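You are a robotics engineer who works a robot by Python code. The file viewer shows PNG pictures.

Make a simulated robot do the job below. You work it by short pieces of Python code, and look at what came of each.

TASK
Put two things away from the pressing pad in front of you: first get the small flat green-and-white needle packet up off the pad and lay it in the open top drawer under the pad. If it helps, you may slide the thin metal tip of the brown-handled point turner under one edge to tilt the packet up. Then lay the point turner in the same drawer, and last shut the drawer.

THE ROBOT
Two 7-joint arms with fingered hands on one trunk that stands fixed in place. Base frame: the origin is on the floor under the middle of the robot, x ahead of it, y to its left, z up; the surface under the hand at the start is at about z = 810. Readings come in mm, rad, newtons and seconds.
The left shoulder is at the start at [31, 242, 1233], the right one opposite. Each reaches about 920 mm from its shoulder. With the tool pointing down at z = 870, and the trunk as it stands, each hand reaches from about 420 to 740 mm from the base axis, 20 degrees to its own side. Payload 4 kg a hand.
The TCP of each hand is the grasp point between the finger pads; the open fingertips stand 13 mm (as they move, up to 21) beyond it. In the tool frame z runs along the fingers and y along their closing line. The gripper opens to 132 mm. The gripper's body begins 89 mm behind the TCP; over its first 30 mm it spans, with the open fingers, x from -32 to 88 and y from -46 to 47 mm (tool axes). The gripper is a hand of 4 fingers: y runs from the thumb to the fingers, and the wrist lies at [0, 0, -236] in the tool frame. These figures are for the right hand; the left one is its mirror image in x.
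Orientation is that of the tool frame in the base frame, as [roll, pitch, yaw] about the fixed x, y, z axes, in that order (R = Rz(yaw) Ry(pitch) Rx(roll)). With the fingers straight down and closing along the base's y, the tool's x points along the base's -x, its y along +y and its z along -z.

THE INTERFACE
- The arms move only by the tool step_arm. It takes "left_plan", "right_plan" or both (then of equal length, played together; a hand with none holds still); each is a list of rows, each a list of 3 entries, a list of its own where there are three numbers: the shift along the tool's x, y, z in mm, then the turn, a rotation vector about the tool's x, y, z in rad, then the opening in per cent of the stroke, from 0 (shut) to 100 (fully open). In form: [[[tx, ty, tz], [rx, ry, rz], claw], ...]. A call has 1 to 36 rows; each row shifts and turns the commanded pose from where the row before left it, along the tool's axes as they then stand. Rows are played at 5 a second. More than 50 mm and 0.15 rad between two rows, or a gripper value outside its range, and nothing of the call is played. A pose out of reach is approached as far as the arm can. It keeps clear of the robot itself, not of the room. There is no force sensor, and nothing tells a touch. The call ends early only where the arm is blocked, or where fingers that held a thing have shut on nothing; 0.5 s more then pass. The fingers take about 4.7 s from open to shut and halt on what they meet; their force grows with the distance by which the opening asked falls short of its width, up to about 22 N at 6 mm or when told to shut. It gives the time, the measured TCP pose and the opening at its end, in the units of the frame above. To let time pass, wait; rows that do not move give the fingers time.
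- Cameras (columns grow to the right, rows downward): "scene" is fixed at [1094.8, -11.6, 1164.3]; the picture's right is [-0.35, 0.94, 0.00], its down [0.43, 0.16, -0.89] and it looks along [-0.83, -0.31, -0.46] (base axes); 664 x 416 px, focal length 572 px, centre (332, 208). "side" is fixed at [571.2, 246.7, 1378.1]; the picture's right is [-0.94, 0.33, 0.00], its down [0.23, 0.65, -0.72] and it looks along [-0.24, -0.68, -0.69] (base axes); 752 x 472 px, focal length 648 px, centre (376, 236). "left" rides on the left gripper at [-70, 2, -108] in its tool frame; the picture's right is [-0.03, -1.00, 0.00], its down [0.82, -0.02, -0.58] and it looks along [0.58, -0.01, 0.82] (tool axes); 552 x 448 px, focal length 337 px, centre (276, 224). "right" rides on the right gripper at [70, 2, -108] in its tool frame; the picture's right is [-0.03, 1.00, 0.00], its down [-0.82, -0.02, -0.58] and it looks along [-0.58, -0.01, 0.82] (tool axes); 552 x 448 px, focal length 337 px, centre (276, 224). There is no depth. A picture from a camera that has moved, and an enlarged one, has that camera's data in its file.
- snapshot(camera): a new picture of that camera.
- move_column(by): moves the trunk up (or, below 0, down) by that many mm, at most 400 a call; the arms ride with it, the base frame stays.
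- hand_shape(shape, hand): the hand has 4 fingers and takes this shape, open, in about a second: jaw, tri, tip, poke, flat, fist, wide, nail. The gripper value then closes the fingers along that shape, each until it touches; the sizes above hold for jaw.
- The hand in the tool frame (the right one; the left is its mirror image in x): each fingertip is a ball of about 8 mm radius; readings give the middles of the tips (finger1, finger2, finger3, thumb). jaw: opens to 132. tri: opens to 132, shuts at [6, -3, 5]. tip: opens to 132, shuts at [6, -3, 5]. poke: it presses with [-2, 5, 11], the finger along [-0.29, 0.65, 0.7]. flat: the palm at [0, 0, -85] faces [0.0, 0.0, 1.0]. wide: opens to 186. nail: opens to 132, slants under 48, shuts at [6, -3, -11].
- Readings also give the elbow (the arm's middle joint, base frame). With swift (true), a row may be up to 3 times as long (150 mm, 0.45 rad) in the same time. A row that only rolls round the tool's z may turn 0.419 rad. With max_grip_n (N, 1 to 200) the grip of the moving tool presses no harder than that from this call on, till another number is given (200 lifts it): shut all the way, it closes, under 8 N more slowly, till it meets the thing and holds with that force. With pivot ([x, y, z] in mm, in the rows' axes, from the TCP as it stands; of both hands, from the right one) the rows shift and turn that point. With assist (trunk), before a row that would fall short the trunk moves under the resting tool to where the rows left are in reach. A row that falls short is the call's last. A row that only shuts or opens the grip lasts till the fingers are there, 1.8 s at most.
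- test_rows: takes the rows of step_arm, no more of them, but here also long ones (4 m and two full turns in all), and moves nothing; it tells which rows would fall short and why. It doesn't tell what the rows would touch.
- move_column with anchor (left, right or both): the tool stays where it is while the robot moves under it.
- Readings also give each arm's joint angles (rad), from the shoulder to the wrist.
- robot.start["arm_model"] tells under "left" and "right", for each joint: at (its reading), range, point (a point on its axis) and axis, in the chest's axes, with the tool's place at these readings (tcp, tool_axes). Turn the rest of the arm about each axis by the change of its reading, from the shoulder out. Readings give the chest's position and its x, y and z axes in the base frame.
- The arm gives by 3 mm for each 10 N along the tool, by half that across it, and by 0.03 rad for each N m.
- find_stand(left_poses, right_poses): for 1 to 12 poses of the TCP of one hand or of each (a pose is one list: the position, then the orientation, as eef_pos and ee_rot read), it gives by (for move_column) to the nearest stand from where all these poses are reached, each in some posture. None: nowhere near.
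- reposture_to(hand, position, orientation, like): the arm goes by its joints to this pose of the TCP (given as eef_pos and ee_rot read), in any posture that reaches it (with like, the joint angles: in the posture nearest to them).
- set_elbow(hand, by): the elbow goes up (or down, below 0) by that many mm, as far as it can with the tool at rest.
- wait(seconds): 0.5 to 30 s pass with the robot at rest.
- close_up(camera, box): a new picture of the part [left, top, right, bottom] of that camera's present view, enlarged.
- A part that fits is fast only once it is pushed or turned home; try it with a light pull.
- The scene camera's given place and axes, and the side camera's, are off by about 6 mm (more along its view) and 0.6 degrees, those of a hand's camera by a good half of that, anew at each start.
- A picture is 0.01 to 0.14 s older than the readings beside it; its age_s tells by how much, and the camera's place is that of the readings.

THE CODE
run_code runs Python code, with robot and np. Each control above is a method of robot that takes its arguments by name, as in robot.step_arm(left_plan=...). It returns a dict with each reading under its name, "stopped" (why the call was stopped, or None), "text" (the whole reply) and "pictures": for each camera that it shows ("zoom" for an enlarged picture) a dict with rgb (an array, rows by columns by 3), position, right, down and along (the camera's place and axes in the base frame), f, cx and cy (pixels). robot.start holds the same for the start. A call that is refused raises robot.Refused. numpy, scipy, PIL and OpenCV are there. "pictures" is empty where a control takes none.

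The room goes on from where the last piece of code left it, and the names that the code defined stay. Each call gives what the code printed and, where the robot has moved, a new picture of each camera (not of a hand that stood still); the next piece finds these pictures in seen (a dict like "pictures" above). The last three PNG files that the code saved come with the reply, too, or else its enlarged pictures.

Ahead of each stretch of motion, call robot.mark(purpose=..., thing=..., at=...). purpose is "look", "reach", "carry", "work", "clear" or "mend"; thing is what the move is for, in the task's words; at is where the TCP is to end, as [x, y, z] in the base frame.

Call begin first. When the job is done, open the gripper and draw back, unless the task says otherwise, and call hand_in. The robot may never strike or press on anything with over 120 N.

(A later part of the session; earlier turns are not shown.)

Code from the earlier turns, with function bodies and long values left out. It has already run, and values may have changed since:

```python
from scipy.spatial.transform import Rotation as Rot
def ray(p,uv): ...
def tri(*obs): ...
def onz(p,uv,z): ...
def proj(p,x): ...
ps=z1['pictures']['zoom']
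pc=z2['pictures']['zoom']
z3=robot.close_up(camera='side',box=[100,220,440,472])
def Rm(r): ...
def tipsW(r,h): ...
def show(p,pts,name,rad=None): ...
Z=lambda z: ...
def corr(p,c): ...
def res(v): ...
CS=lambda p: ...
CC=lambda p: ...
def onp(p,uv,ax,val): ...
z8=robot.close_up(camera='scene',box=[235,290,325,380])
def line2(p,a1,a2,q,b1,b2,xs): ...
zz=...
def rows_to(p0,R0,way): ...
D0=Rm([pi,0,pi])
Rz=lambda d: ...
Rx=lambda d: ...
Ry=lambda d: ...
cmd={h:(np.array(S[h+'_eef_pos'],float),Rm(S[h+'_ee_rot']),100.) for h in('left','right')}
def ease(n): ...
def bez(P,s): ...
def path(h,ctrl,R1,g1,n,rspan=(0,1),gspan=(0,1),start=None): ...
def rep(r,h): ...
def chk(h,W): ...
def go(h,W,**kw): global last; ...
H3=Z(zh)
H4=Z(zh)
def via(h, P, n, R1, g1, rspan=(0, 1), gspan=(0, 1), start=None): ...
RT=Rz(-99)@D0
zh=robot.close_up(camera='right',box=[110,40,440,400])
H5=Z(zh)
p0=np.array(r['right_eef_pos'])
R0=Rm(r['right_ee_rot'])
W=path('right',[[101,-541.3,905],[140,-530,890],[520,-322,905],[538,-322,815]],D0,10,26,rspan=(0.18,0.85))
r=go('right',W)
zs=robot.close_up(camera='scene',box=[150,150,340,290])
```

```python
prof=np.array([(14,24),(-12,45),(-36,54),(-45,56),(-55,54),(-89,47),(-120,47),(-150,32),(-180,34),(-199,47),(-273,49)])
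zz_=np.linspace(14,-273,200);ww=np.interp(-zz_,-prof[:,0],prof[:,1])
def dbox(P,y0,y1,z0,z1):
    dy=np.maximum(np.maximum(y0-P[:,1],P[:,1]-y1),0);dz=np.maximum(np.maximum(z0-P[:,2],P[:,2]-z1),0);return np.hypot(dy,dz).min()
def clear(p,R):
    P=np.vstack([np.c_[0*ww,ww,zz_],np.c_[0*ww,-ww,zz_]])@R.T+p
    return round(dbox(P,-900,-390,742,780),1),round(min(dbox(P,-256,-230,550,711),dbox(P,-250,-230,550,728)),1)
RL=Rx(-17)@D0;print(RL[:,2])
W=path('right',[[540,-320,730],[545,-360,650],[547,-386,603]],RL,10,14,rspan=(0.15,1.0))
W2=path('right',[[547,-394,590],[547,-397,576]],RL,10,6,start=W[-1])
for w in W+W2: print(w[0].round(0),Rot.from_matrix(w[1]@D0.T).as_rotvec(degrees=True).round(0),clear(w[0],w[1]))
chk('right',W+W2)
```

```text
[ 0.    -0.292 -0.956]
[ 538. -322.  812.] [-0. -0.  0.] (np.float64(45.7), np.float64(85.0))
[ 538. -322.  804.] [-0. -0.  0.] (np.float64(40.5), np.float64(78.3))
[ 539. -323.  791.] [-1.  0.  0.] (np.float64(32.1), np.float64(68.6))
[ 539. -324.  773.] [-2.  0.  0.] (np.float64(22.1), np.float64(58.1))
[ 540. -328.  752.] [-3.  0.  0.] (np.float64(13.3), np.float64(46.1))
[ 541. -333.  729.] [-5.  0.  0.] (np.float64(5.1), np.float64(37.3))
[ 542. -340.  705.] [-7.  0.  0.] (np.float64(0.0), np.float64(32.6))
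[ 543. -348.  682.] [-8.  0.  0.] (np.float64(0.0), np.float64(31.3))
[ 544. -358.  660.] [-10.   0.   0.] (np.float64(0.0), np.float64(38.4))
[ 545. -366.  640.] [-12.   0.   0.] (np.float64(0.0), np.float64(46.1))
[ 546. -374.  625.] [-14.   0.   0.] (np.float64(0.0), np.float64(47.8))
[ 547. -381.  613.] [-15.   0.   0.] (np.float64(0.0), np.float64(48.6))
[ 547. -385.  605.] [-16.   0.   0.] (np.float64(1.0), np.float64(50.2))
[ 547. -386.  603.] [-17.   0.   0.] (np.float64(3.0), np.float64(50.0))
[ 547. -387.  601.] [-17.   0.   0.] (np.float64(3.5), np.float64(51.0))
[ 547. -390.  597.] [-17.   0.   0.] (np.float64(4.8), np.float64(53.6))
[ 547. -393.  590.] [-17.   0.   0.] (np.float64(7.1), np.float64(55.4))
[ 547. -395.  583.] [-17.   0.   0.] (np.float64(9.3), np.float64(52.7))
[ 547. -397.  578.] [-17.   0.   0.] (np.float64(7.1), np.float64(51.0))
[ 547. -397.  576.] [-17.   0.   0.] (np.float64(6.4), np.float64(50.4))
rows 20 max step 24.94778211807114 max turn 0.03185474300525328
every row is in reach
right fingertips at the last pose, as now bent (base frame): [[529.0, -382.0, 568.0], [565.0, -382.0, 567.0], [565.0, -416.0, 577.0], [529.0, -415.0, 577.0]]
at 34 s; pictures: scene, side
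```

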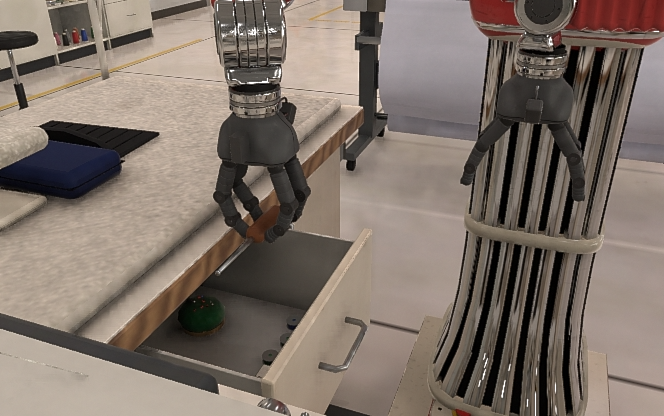

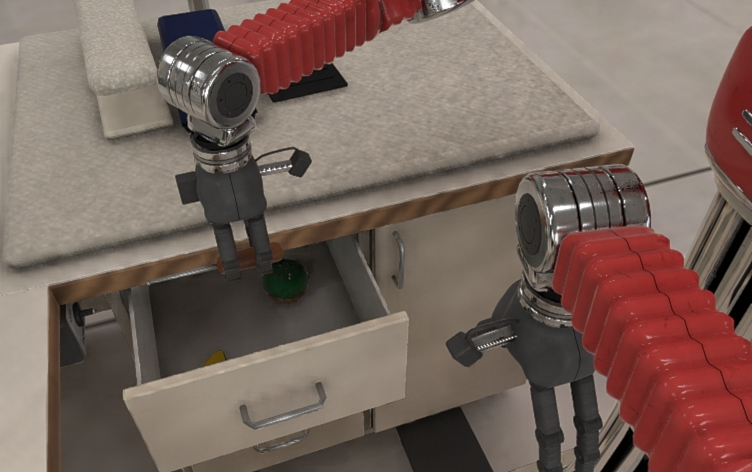

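```python
RL=Rx(-19)@D0
W=path('right',[[540,-308,710],[545,-330,660],[547,-378,600]],RL,10,15,rspan=(0.1,0.9))
W2=path('right',[[547,-390,588],[547,-396,576]],RL,10,6,start=W[-1])
for w in W+W2: print(w[0].round(0),Rot.from_matrix(w[1]@D0.T).as_rotvec(degrees=True).round(0),*clear(w[0],w[1]))
chk('right',W+W2)
```

```text
[ 538. -322.  813.] [-0. -0.  0.] 46.1 85.1
[ 538. -321.  805.] [-0.  0.  0.] 42.4 78.5
[ 538. -320.  793.] [-2.  0.  0.] 36.5 68.3
[ 539. -318.  777.] [-3.  0.  0.] 29.6 56.2
[ 540. -318.  758.] [-5.  0.  0.] 25.3 42.1
[ 540. -319.  736.] [-6.  0.  0.] 21.4 26.9
[ 541. -322.  712.] [-8.  0.  0.] 19.7 17.1
[ 543. -327.  689.] [-11.   0.   0.] 15.9 12.0
[ 544. -335.  667.] [-13.   0.   0.] 16.5 14.8
[ 545. -345.  647.] [-14.   0.   0.] 17.8 22.1
[ 546. -355.  631.] [-16.   0.   0.] 17.0 26.4
[ 546. -365.  617.] [-17.   0.   0.] 14.6 28.7
[ 547. -372.  608.] [-19.   0.   0.] 13.0 33.1
[ 547. -376.  602.] [-19.   0.   0.] 13.8 36.9
[ 547. -378.  600.] [-19.   0.   0.] 14.1 38.5
[ 547. -379.  599.] [-19.   0.   0.] 14.1 39.9
[ 547. -383.  595.] [-19.   0.   0.] 14.4 43.7
[ 547. -388.  589.] [-19.   0.   0.] 15.2 44.3
[ 547. -392.  583.] [-19.   0.   0.] 16.6 43.1
[ 547. -395.  578.] [-19.   0.   0.] 15.5 42.5
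[ 547. -396.  576.] [-19.   0.   0.] 14.5 42.3
rows 21 max step 24.068276177188856 max turn 0.035459252147765304
every row is in reach
right fingertips at the last pose, as now bent (base frame): [[529.0, -381.0, 567.0], [565.0, -382.0, 566.0], [565.0, -415.0, 578.0], [529.0, -414.0, 577.0]]
at 34 s; pictures: scene, side
```

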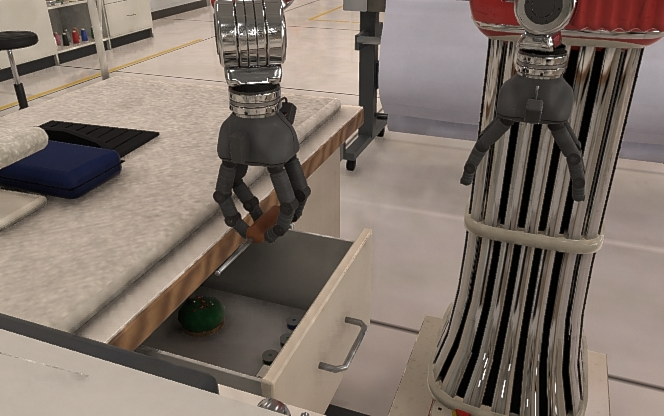

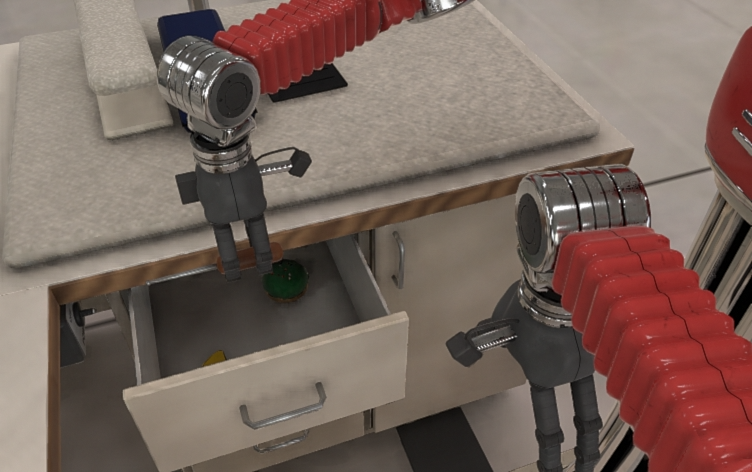

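```python
robot.mark(purpose='carry',thing='point turner',at=[547,-378,600])
r=go('right',W)
zh=robot.close_up(camera='right',box=[120,0,552,350])
zs=robot.close_up(camera='scene',box=[130,200,400,400])
zd=robot.close_up(camera='side',box=[110,200,400,400])
show(Z(zh),[],'a.png');show(Z(zs),[],'b.png');show(Z(zd),[],'c.png')
```

```text
cmd [ 547. -378.  600.]
stopped None t 37.5
eef_pos [545.2, -378.3, 599.2]
ee_rot [-2.811, 0.002, 3.139]
grip_width 21.1
fingertips [[17.4, 16.7, 3.9], [-18.3, 17.1, 5.1], [-18.2, -17.2, 4.8], [18.1, -17.5, 5.5]]
joint angles [0.805, 0.408, -1.148, 0.721, 0.681, -1.183, -1.122]
elbow [272.5, -356.9, 998.4]
chest [11.7, -1.1, 1231.9]
tipsW [[527.9, -363.7, 590.1], [563.6, -363.8, 588.9], [563.4, -396.2, 600.3], [527.1, -396.6, 599.6]]
at 38 s; pictures: scene, right, side, a.png, b.png, c.png
```

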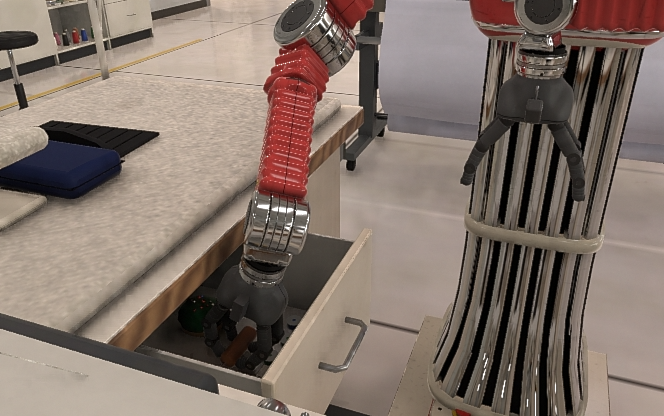

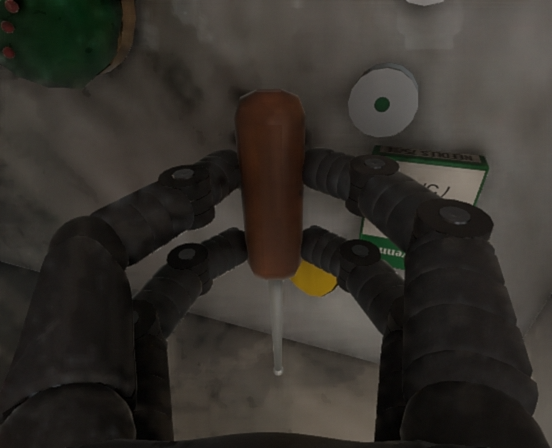

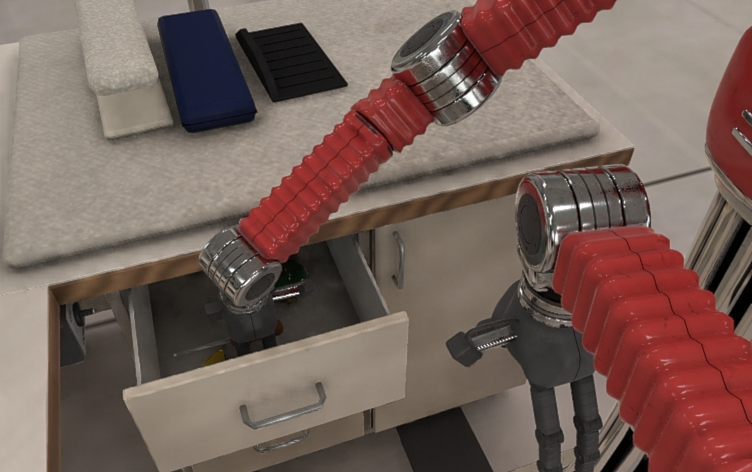

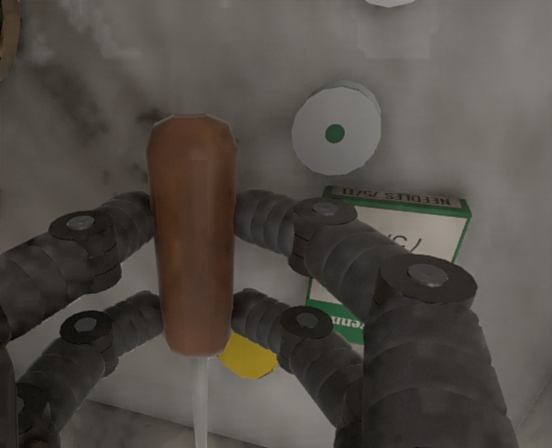

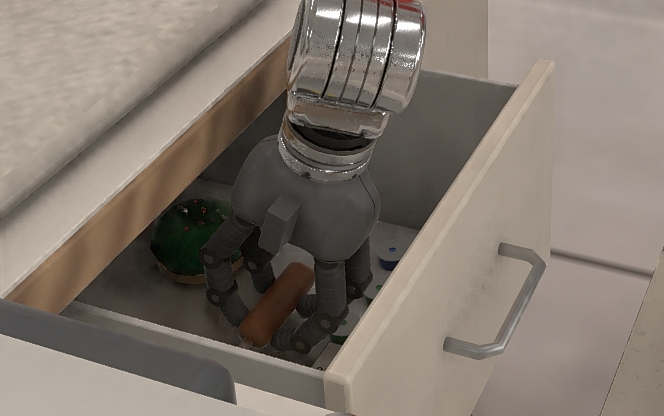

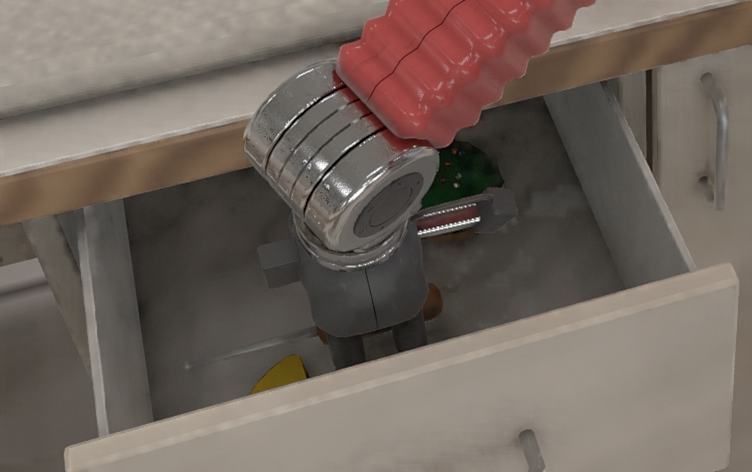

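```python
H6=Z(zh)
print('bobbin',tri((H6,(335,133)),(H3,(182,89)),(H4,(162,67)),(CC(Z(z8)),(287,301))))
robot.mark(purpose='carry',thing='point turner',at=[547,-398,576])
W2=path('right',[[547.5,-392,588],[548,-398,576]],RL,10,6)
print([clear(w[0],w[1]) for w in W2])
r=go('right',W2)
if not r['stopped'] and r['right_eef_pos'][2]<581:
    robot.mark(purpose='clear',thing='point turner',at=[547,-398,576])
    r=go('right',[(cmd['right'][0],RL,24)])
zh=robot.close_up(camera='right',box=[120,0,552,400])
zs=robot.close_up(camera='scene',box=[170,270,320,390])
zd=robot.close_up(camera='side',box=[140,270,340,390])
show(Z(zh),[],'a.png');show(Z(zs),[],'b.png');show(Z(zd),[],'c.png')
```

```text
bobbin (array([ 512.706, -344.889,  567.939]), [1.9, 1.4, 0.7, 1.8])
[(np.float64(14.0), np.float64(40.1)), (np.float64(13.8), np.float64(44.3)), (np.float64(14.2), np.float64(45.3)), (np.float64(15.2), np.float64(44.5)), (np.float64(13.6), np.float64(44.2)), (np.float64(12.5), np.float64(44.1))]
cmd [ 548. -398.  576.]
stopped None t 39.2
eef_pos [548.3, -397.6, 576.6]
ee_rot [-2.811, 0.001, 3.138]
grip_width 21.1
fingertips [[17.4, 16.7, 3.9], [-18.3, 17.1, 5.1], [-18.2, -17.2, 4.8], [18.1, -17.5, 5.5]]
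joint angles [0.827, 0.312, -1.131, 0.449, 0.703, -1.045, -1.244]
elbow [284.0, -324.0, 996.3]
chest [11.7, -1.2, 1231.9]
tipsW [[531.0, -383.0, 567.5], [566.7, -383.1, 566.2], [566.4, -415.5, 577.7], [530.1, -415.9, 577.1]]
cmd [ 548. -398.  576.]
stopped None t 40.7
eef_pos [548.8, -397.1, 576.8]
ee_rot [-2.811, 0.001, 3.139]
grip_width 31.6
fingertips [[17.8, 23.0, 4.9], [-17.7, 22.6, 5.1], [-17.5, -22.6, 4.7], [18.3, -22.9, 5.6]]
joint angles [0.827, 0.312, -1.131, 0.449, 0.703, -1.045, -1.244]
elbow [284.0, -324.0, 996.3]
chest [11.8, -1.0, 1231.9]
tipsW [[531.1, -376.9, 564.7], [566.6, -377.4, 564.7], [566.2, -420.0, 579.7], [530.4, -420.5, 578.9]]
at 41 s; pictures: scene, right, side, a.png, b.png, c.png
```

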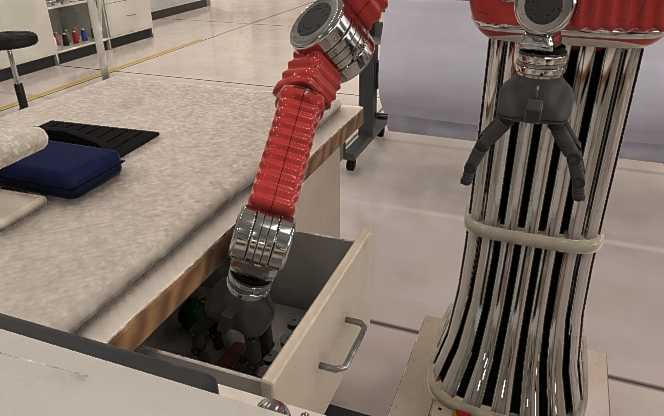

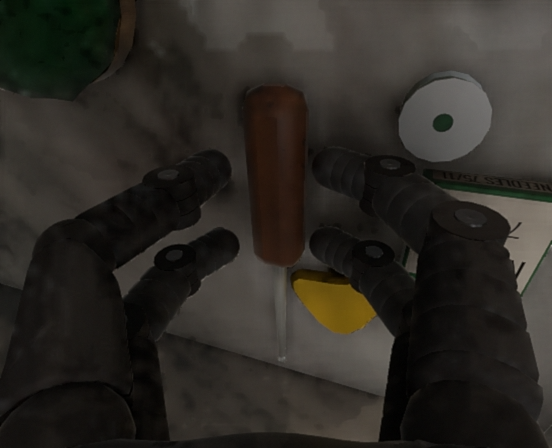

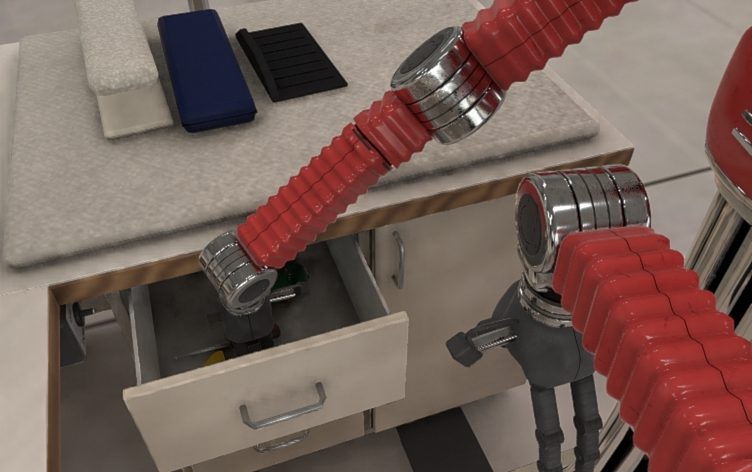

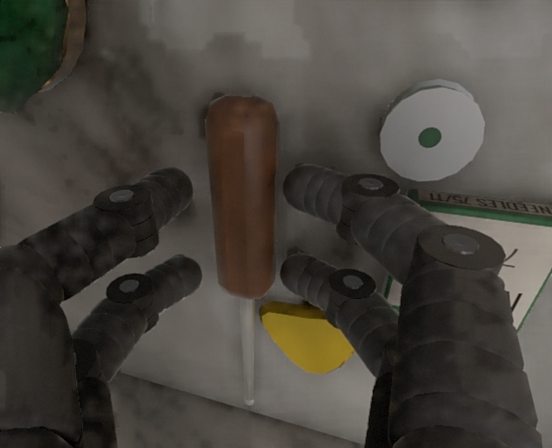

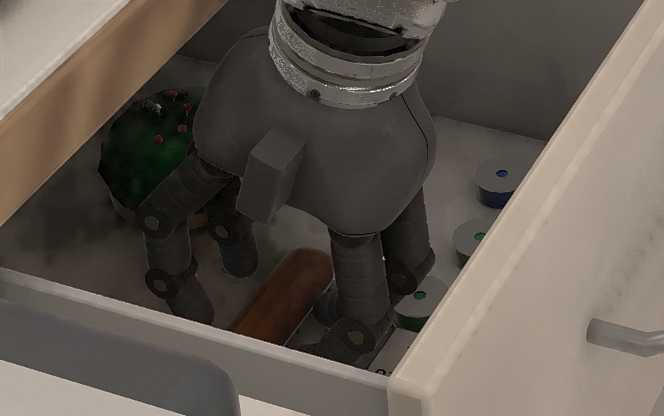

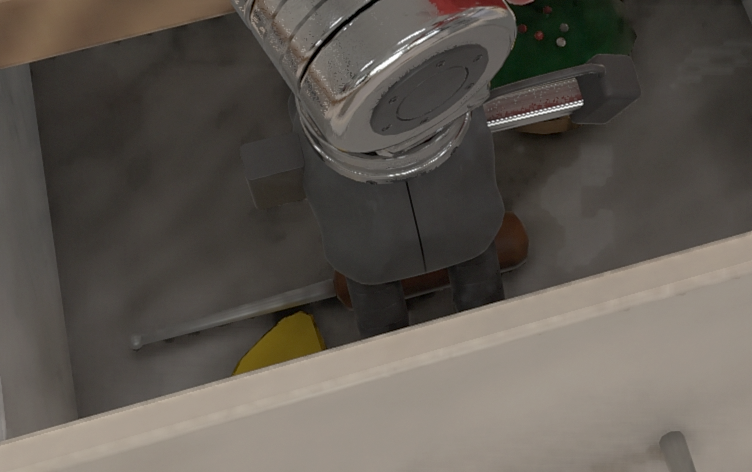

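```python
def clear(p,R,dy=0):
    P=np.vstack([np.c_[0*ww,ww,zz_],np.c_[0*ww,-ww,zz_],np.c_[np.zeros(20),np.linspace(-24,24,20),np.full(20,14)]])@R.T+p
    return [float(round(v,1)) for v in (dbox(P,-900,-390,742,780),min(dbox(P,-256+dy,-230+dy,550,711),dbox(P,-250+dy,-230+dy,550,728)),dbox(P,-230+dy,-195+dy,640,650))]
RP=Rx(-27)@D0
W=via('right',[[[548,-390,597],[547,-364,615],[544,-338,680]],[[540,-310,750],[538,-280,776],[535,-235,776]],[[532,-175,776],[530,-148,725],[530,-152,634]]],28,RP,0,rspan=(0.45,1.0),gspan=(0.08,0.35))
for w in W: print(w[0].round(0),round(w[2]),Rot.from_matrix(w[1]@D0.T).as_rotvec(degrees=True).round(0),clear(w[0],w[1]))
RE=Rx(-37)@D0
chk('right',W+[([530,-260,634],Rx(-32)@D0,0),([530,-380,634],RE,0)])
print(clear(np.array([530,-380,634]),RE,-201))
```

```text
[ 548. -397.  578.] 24 [-19.   0.  -0.] [13.5, 44.4, 87.7]
[ 548. -394.  584.] 24 [-19.   0.  -0.] [14.3, 45.4, 86.7]
[ 548. -388.  593.] 24 [-19.   0.  -0.] [12.0, 47.6, 84.1]
[ 547. -380.  604.] 24 [-19.   0.  -0.] [9.7, 40.5, 78.9]
[ 547. -370.  618.] 21 [-19.   0.  -0.] [12.1, 31.2, 71.0]
[ 546. -360.  634.] 18 [-19.   0.  -0.] [16.3, 26.5, 63.1]
[ 545. -351.  652.] 14 [-19.   0.  -0.] [15.9, 22.3, 59.1]
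[ 544. -342.  670.] 10 [-19.   0.  -0.] [14.0, 16.3, 61.3]
[ 544. -335.  688.] 6 [-19.   0.  -0.] [16.2, 11.1, 67.1]
[ 542. -326.  706.] 2 [-19.   0.  -0.] [24.4, 9.2, 72.8]
[ 541. -317.  724.] 0 [-19.   0.  -0.] [33.9, 11.0, 81.3]
[ 540. -306.  740.] 0 [-19.   0.  -0.] [45.4, 12.9, 89.3]
[ 539. -292.  755.] 0 [-19.   0.   0.] [59.4, 17.7, 94.8]
[ 538. -276.  767.] 0 [-20.   0.  -0.] [77.1, 19.0, 99.3]
[ 536. -257.  774.] 0 [-20.   0.  -0.] [97.1, 24.1, 102.5]
[ 535. -237.  776.] 0 [-21.   0.   0.] [117.4, 28.2, 104.3]
[ 534. -217.  774.] 0 [-22.   0.  -0.] [137.0, 33.8, 102.5]
[ 533. -199.  768.] 0 [-22.   0.  -0.] [155.2, 34.8, 96.8]
[ 532. -182.  756.] 0 [-23.   0.   0.] [170.9, 31.7, 88.9]
[ 531. -170.  740.] 0 [-24.   0.  -0.] [183.3, 33.4, 78.8]
[ 531. -162.  722.] 0 [-24.  -0.   0.] [192.0, 37.0, 65.5]
[ 530. -156.  703.] 0 [-25.   0.   0.] [197.9, 38.0, 50.4]
[ 530. -153.  685.] 0 [-25.   0.   0.] [202.7, 41.1, 35.0]
[ 530. -152.  668.] 0 [-26.   0.   0.] [206.0, 42.8, 21.8]
[ 530. -152.  653.] 0 [-26.   0.   0.] [208.6, 43.4, 15.6]
[ 530. -152.  643.] 0 [-27.  -0.  -0.] [210.6, 43.5, 13.4]
[ 530. -152.  636.] 0 [-27.   0.   0.] [212.0, 43.4, 11.8]
[ 530. -152.  634.] 0 [-27.   0.   0.] [212.5, 43.4, 11.3]
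rows 30 max step 120.00000000000001 max turn 0.08726646259971658
every row is in reach
right fingertips at the last pose, as now bent (base frame): [[512.0, -365.0, 617.0], [548.0, -365.0, 617.0], [548.0, -402.0, 644.0], [512.0, -402.0, 644.0]]
[23.7, 22.3, 0.0]
at 41 s; pictures: scene, side
```

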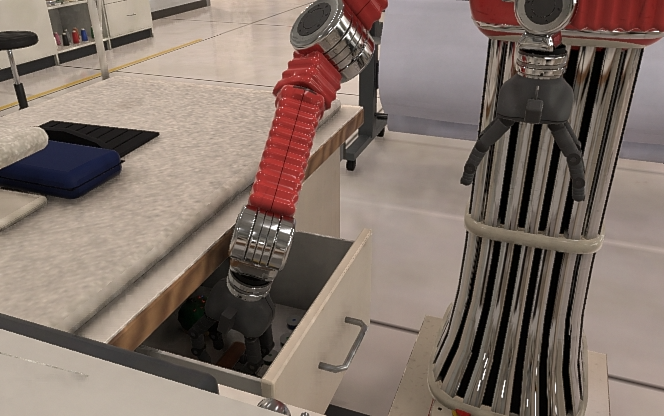

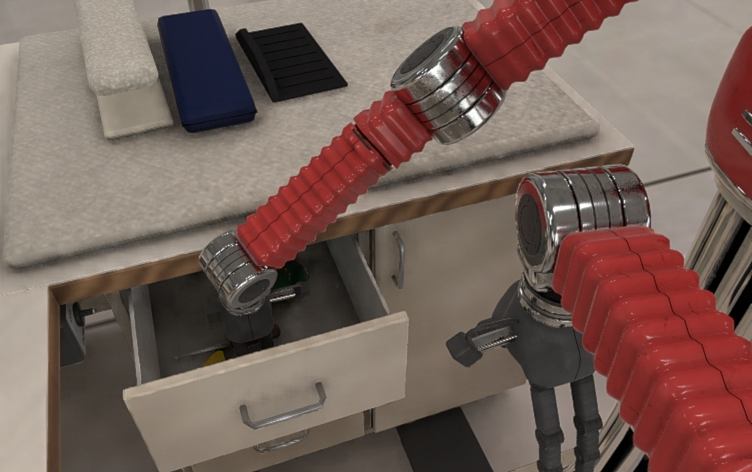

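```python
robot.mark(purpose='reach',thing='top drawer',at=[530,-152,634])
r=go('right',W,max_grip_n=200)
zs=robot.close_up(camera='scene',box=[280,260,460,400])
zd=robot.close_up(camera='side',box=[140,235,390,390])
ze=robot.close_up(camera='scene',box=[160,280,320,390])
show(CC(Z(zs)),tipsW(r,'right'),'a.png',8);show(Z(zd),[],'b.png');show(Z(ze),[],'c.png')
```

```text
cmd [ 530. -152.  634.]
stopped None t 46.6
eef_pos [530.4, -152.5, 635.0]
ee_rot [-2.673, -0.005, -3.137]
grip_width 0.1
fingertips [[17.8, 6.8, 4.8], [-17.5, 8.5, 3.9], [-18.3, -4.8, 4.8], [17.3, -6.1, 3.8]]
joint angles [0.86, 0.017, -1.286, 0.695, 0.529, -1.484, -0.771]
elbow [297.1, -218.1, 998.6]
chest [12.4, 1.4, 1232.4]
tipsW [[512.5, -148.7, 627.7], [547.8, -146.6, 627.6], [548.7, -158.9, 632.8], [513.1, -159.7, 634.5]]
at 47 s; pictures: scene, right, side, a.png, b.png, c.png
```

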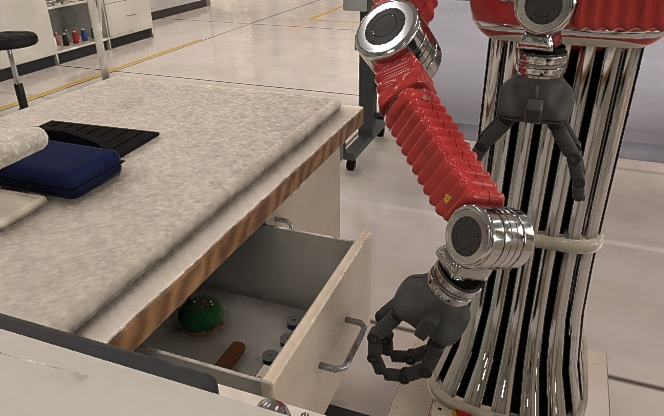

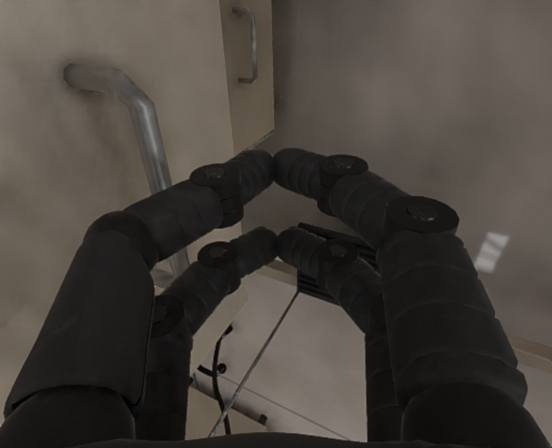

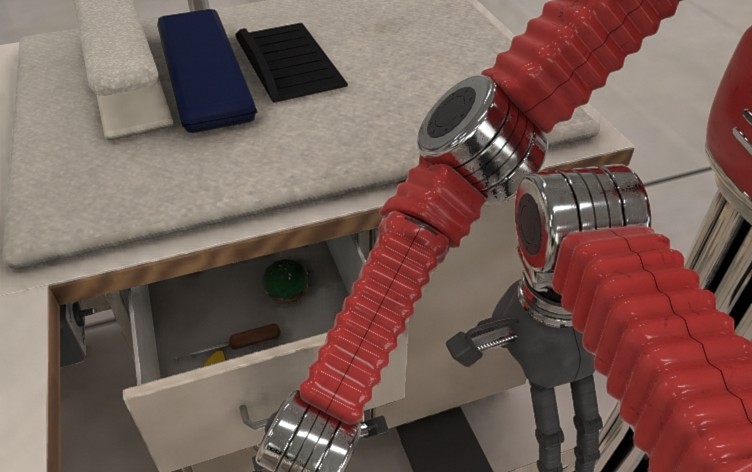

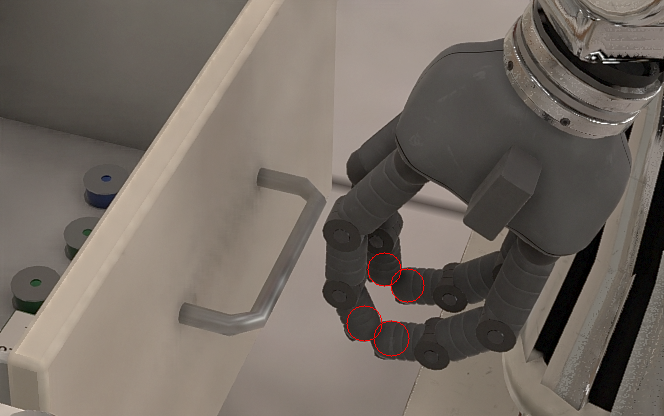

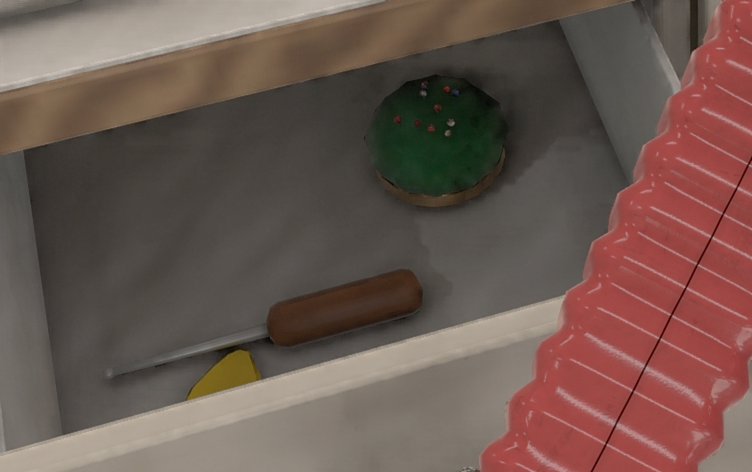

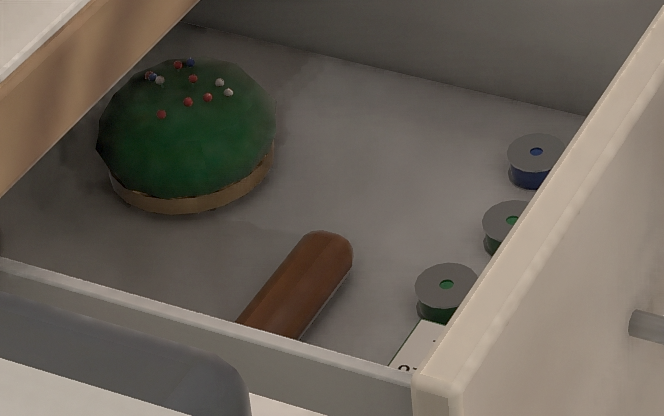

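```python
q=CC(Z(zs));p0=np.array(r['right_eef_pos']);R0=Rm(r['right_ee_rot'])
for n,uv in [('dj',(338,296)),('dj edge',(322,293)),('mj',(341,237)),('mj edge',(322,233)),('nail',(351,339))]:
    x=onp(q,uv,0,556);print(n,x,R0.T@(x-p0))
hh=seen['right']
print('mount',tri((hh,(70,75)),(q,(261,178)),(CS(Z(z3)),(467,309))))
print('bend',tri((hh,(141,104)),(q,(316,201)),(CS(Z(z3)),(468,348))))
print('door mount',tri((hh,(236,10)),(CS(Z(zz[4])),(359,107)),(CC(Z(zz[5])),(239,171))))
```

```text
dj [ 556.    -168.976  651.609] [-25.441 -22.363  -7.438]
dj edge [ 556.    -176.295  651.007] [-25.41  -28.621  -3.596]
mj [ 556.    -168.44   684.712] [-25.278 -36.836 -37.214]
mj edge [ 556.    -176.958  684.387] [-25.24  -44.289 -33.077]
nail [ 556.    -162.419  628.9  ] [-25.584  -6.257   9.861]
mount (array([ 485.389, -229.368,  646.726]), [1.2, 0.6, 1.3])
bend (array([ 492.819, -198.887,  646.285]), [1.6, 1.0, 0.9])
door mount (array([ 429.62 , -254.143,  765.668]), [151.0, 101.1, 99.0])
at 47 s; pictures: none, as the robot has not moved
```

```python
W=via('right',[[[531,-155,620],[533,-163,616],[533,-180,616]],[[533,-374.5,616]]],26,RP,0)
print([w[0].round(0).tolist() for w in W]);print(clear(W[-1][0],RP,-202))
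chk('right',W)
robot.mark(purpose='work',thing='top drawer',at=[533,-374.5,616])
r=go('right',W)
zs=robot.close_up(camera='scene',box=[120,190,340,400])
zd=robot.close_up(camera='side',box=[300,215,450,385])
ze=robot.close_up(camera='side',box=[80,260,260,440])
show(Z(zs),[],'a.png',8);show(Z(zd),[],'b.png');show(Z(ze),[],'c.png')
```

```text
[[530.0, -152.0, 633.0], [530.0, -153.0, 629.0], [531.0, -156.0, 624.0], [532.0, -163.0, 619.0], [533.0, -172.0, 616.0], [533.0, -182.0, 616.0], [533.0, -193.0, 616.0], [533.0, -204.0, 616.0], [533.0, -215.0, 616.0], [533.0, -226.0, 616.0], [533.0, -237.0, 616.0], [533.0, -248.0, 616.0], [533.0, -259.0, 616.0], [533.0, -270.0, 616.0], [533.0, -280.0, 616.0], [533.0, -291.0, 616.0], [533.0, -302.0, 616.0], [533.0, -313.0, 616.0], [533.0, -324.0, 616.0], [533.0, -335.0, 616.0], [533.0, -345.0, 616.0], [533.0, -355.0, 616.0], [533.0, -363.0, 616.0], [533.0, -369.0, 616.0], [533.0, -373.0, 616.0], [533.0, -374.0, 616.0]]
[24.0, 22.9, 0.0]
rows 26 max step 10.880961748509208 max turn 3.081487911019578e-33
every row is in reach
right fingertips at the last pose, as now bent (base frame): [[515.0, -371.0, 609.0], [551.0, -369.0, 610.0], [551.0, -381.0, 615.0], [515.0, -382.0, 616.0]]
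cmd [ 533.  -374.5  616. ]
stopped None t 52.0
eef_pos [533.4, -372.1, 618.4]
ee_rot [-2.668, -0.001, -3.14]
grip_width 1.5
fingertips [[17.4, 7.5, 4.1], [-17.3, 9.1, 5.6], [-17.4, -4.0, 2.6], [17.3, -6.1, 3.8]]
joint angles [0.813, 0.431, -1.257, 0.864, 0.595, -1.318, -0.956]
elbow [270.4, -363.9, 999.6]
chest [12.0, 1.0, 1231.9]
tipsW [[516.0, -367.3, 611.3], [550.7, -366.5, 609.2], [550.8, -376.8, 617.9], [516.1, -379.3, 617.8]]
at 52 s; pictures: scene, right, side, a.png, b.png, c.png
```

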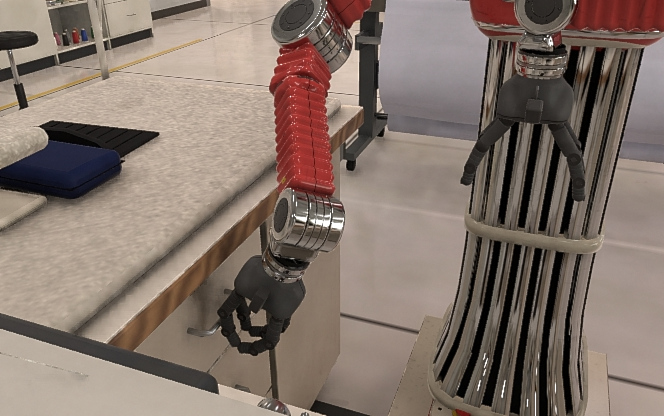

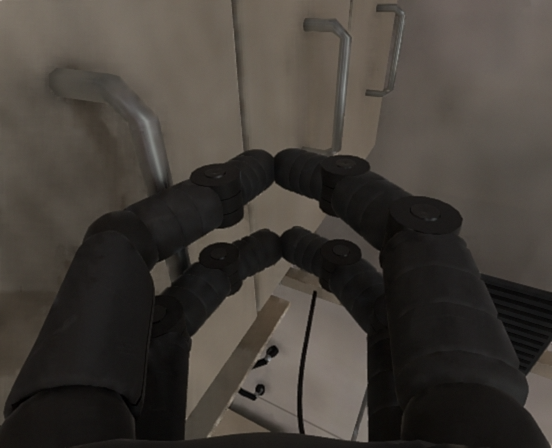

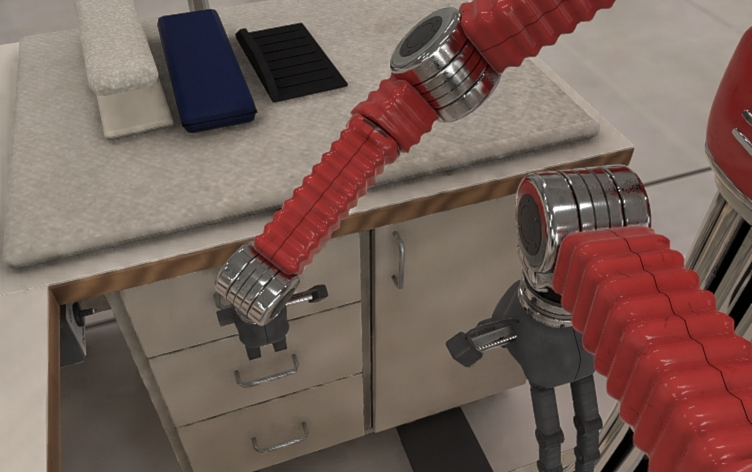

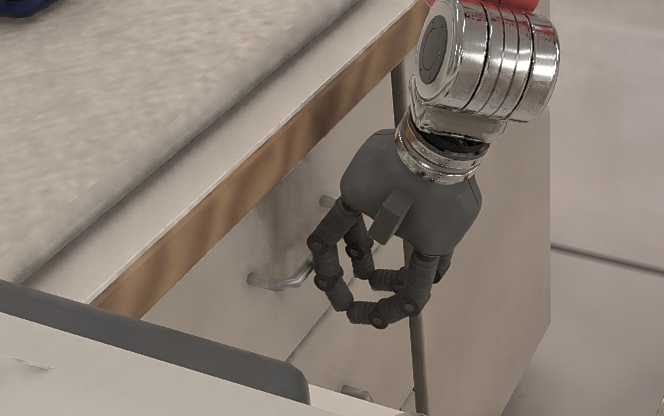

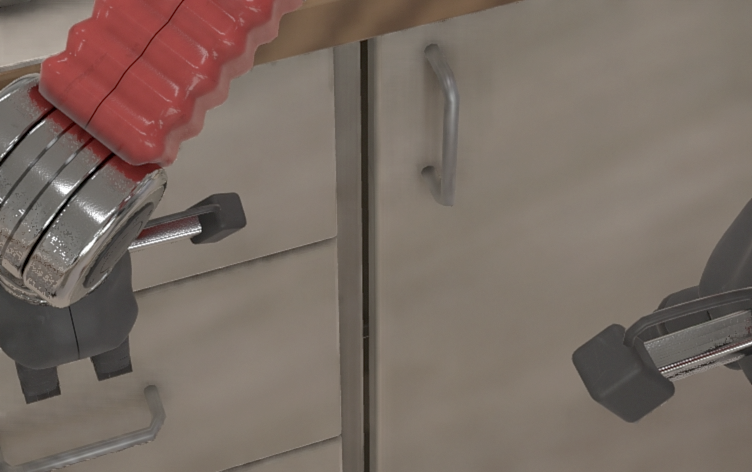

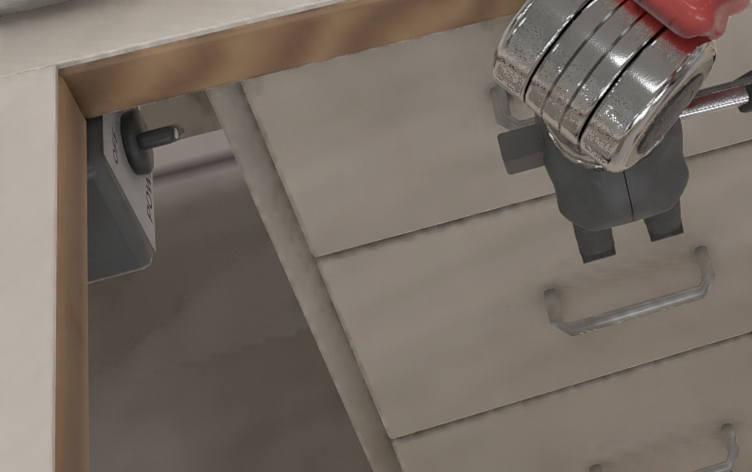

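```python
print('top + mount',tri((CS(Z(ze)),(497,92)),(CC(Z(zs)),(250,278))))
print('top - mount',tri((seen['right'],(58,82)),(CC(Z(zs)),(322,201))))
print('2nd - mount',tri((seen['right'],(306,24)),(CC(Z(zs)),(344,391)),(CS(Z(ze)),(701,252))))
z_=robot.close_up(camera='side',box=[110,330,190,385])
z_=robot.close_up(camera='side',box=[320,275,400,330])
```

```text
top + mount (array([ 584.454, -429.821,  646.954]), [0.1, 0.1])
top - mount (array([ 485.522, -429.427,  647.119]), [0.0, 0.0])
2nd - mount (array([ 485.608, -430.881,  447.3  ]), [2.9, 1.4, 1.6])
at 52 s; pictures: 103_zoom.png, 104_zoom.png
```

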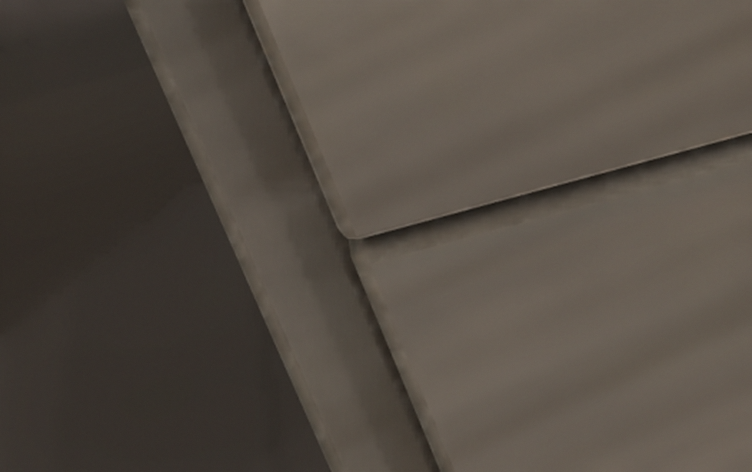

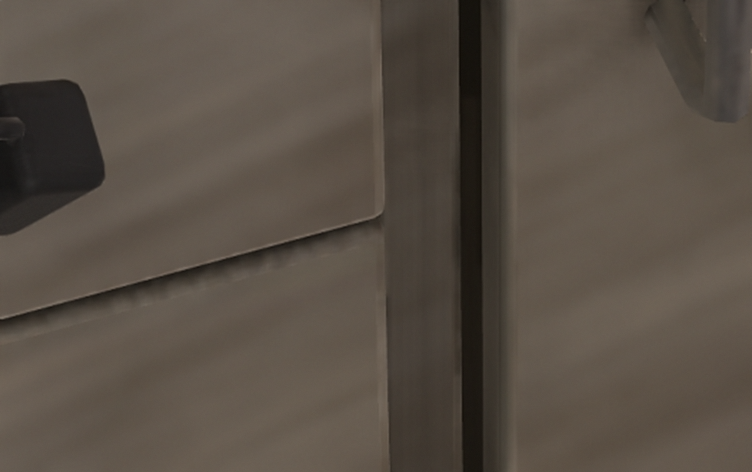

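```python
RF=Rx(-12)@D0
W=path('right',[[530,-290,620],[505,-255,730]],RF,100,18,rspan=(0.3,1),gspan=(0.28,1))
for w in W[::2]:
    g=w[2]*1.32/2+18;print(w[0].round(0),round(w[2]),(w[0]+w[1]@[0,-g,5]).round(0),clear(w[0],w[1],-200))
chk('right',W)
robot.mark(purpose='clear',thing='top drawer',at=[505,-255,730])
r=go('right',W)
zs=robot.close_up(camera='scene',box=[120,190,340,400])
ze=robot.close_up(camera='side',box=[80,260,260,440])
```

```text
[ 533. -373.  616.] 0 [ 533. -391.  620.] [25.2, 22.2, 0.0]
[ 532. -363.  617.] 0 [ 532. -381.  621.] [34.2, 32.8, 0.0]
[ 531. -343.  622.] 0 [ 531. -361.  625.] [47.8, 52.2, 17.5]
[ 528. -319.  633.] 15 [ 528. -346.  641.] [58.4, 75.7, 42.7]
[ 523. -296.  653.] 31 [ 523. -333.  664.] [65.6, 97.4, 68.7]
[ 517. -278.  677.] 46 [ 517. -325.  689.] [74.9, 113.9, 92.0]
[ 512. -266.  701.] 61 [ 512. -323.  714.] [83.4, 124.4, 111.2]
[ 508. -259.  719.] 77 [ 508. -326.  732.] [88.2, 131.5, 125.5]
[ 505. -255.  729.] 92 [ 505. -333.  741.] [89.8, 135.2, 133.2]
rows 18 max step 15.582086524627703 max turn 0.026645184434389145
every row is in reach
right fingertips at the last pose, as now bent (base frame): [[487.0, -249.0, 725.0], [523.0, -247.0, 724.0], [523.0, -260.0, 729.0], [487.0, -262.0, 728.0]]
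cmd [ 505. -255.  730.]
stopped None t 56.1
eef_pos [504.4, -254.6, 729.8]
ee_rot [-2.93, -0.004, -3.14]
grip_width 71.3
fingertips [[17.6, 42.9, 6.2], [-17.9, 43.3, 6.3], [-18.2, -42.8, 6.7], [18.1, -44.9, 4.9]]
joint angles [0.819, 0.583, -1.131, 1.468, 0.791, -1.6, -0.789]
elbow [258.8, -412.9, 1016.7]
chest [12.1, 0.8, 1232.0]
tipsW [[486.7, -214.0, 714.8], [522.2, -213.6, 714.5], [522.7, -297.8, 732.2], [486.4, -299.6, 734.5]]
at 57 s; pictures: scene, right, side, 107_zoom.png, 108_zoom.png
```

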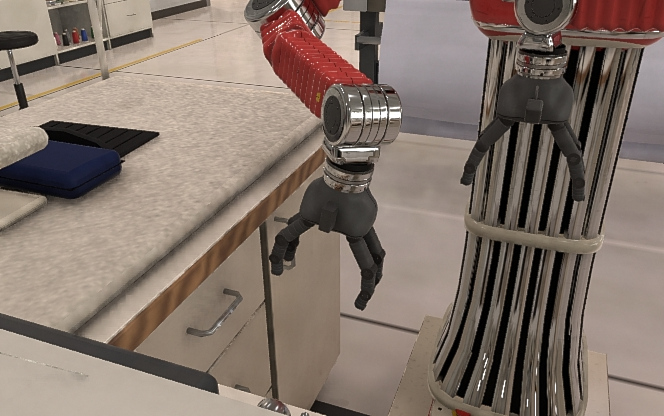

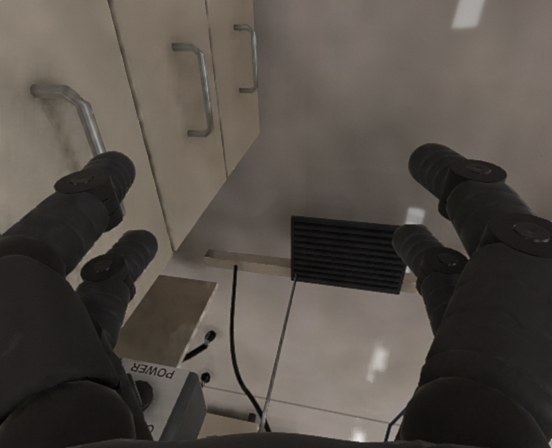

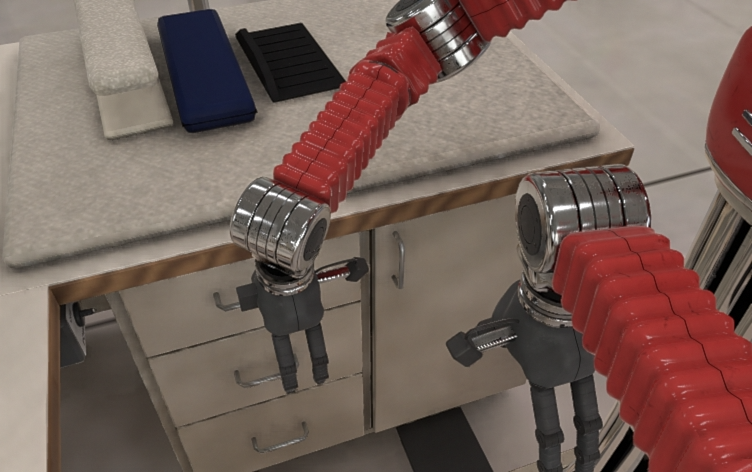

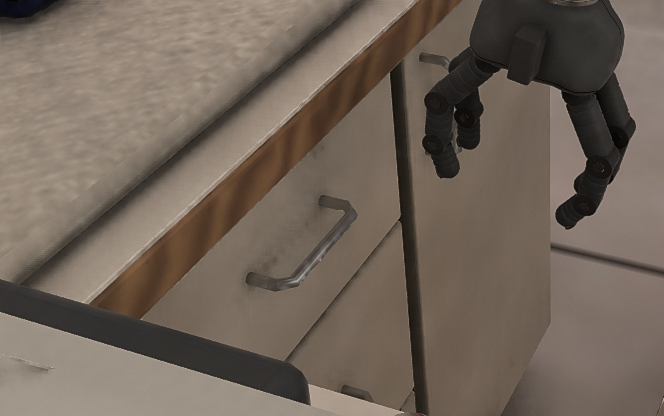

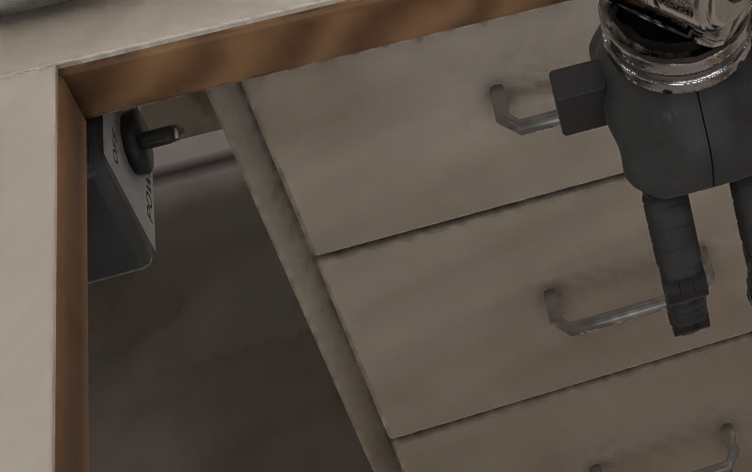

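Request:
hand_in()

```text
Handed in.
```

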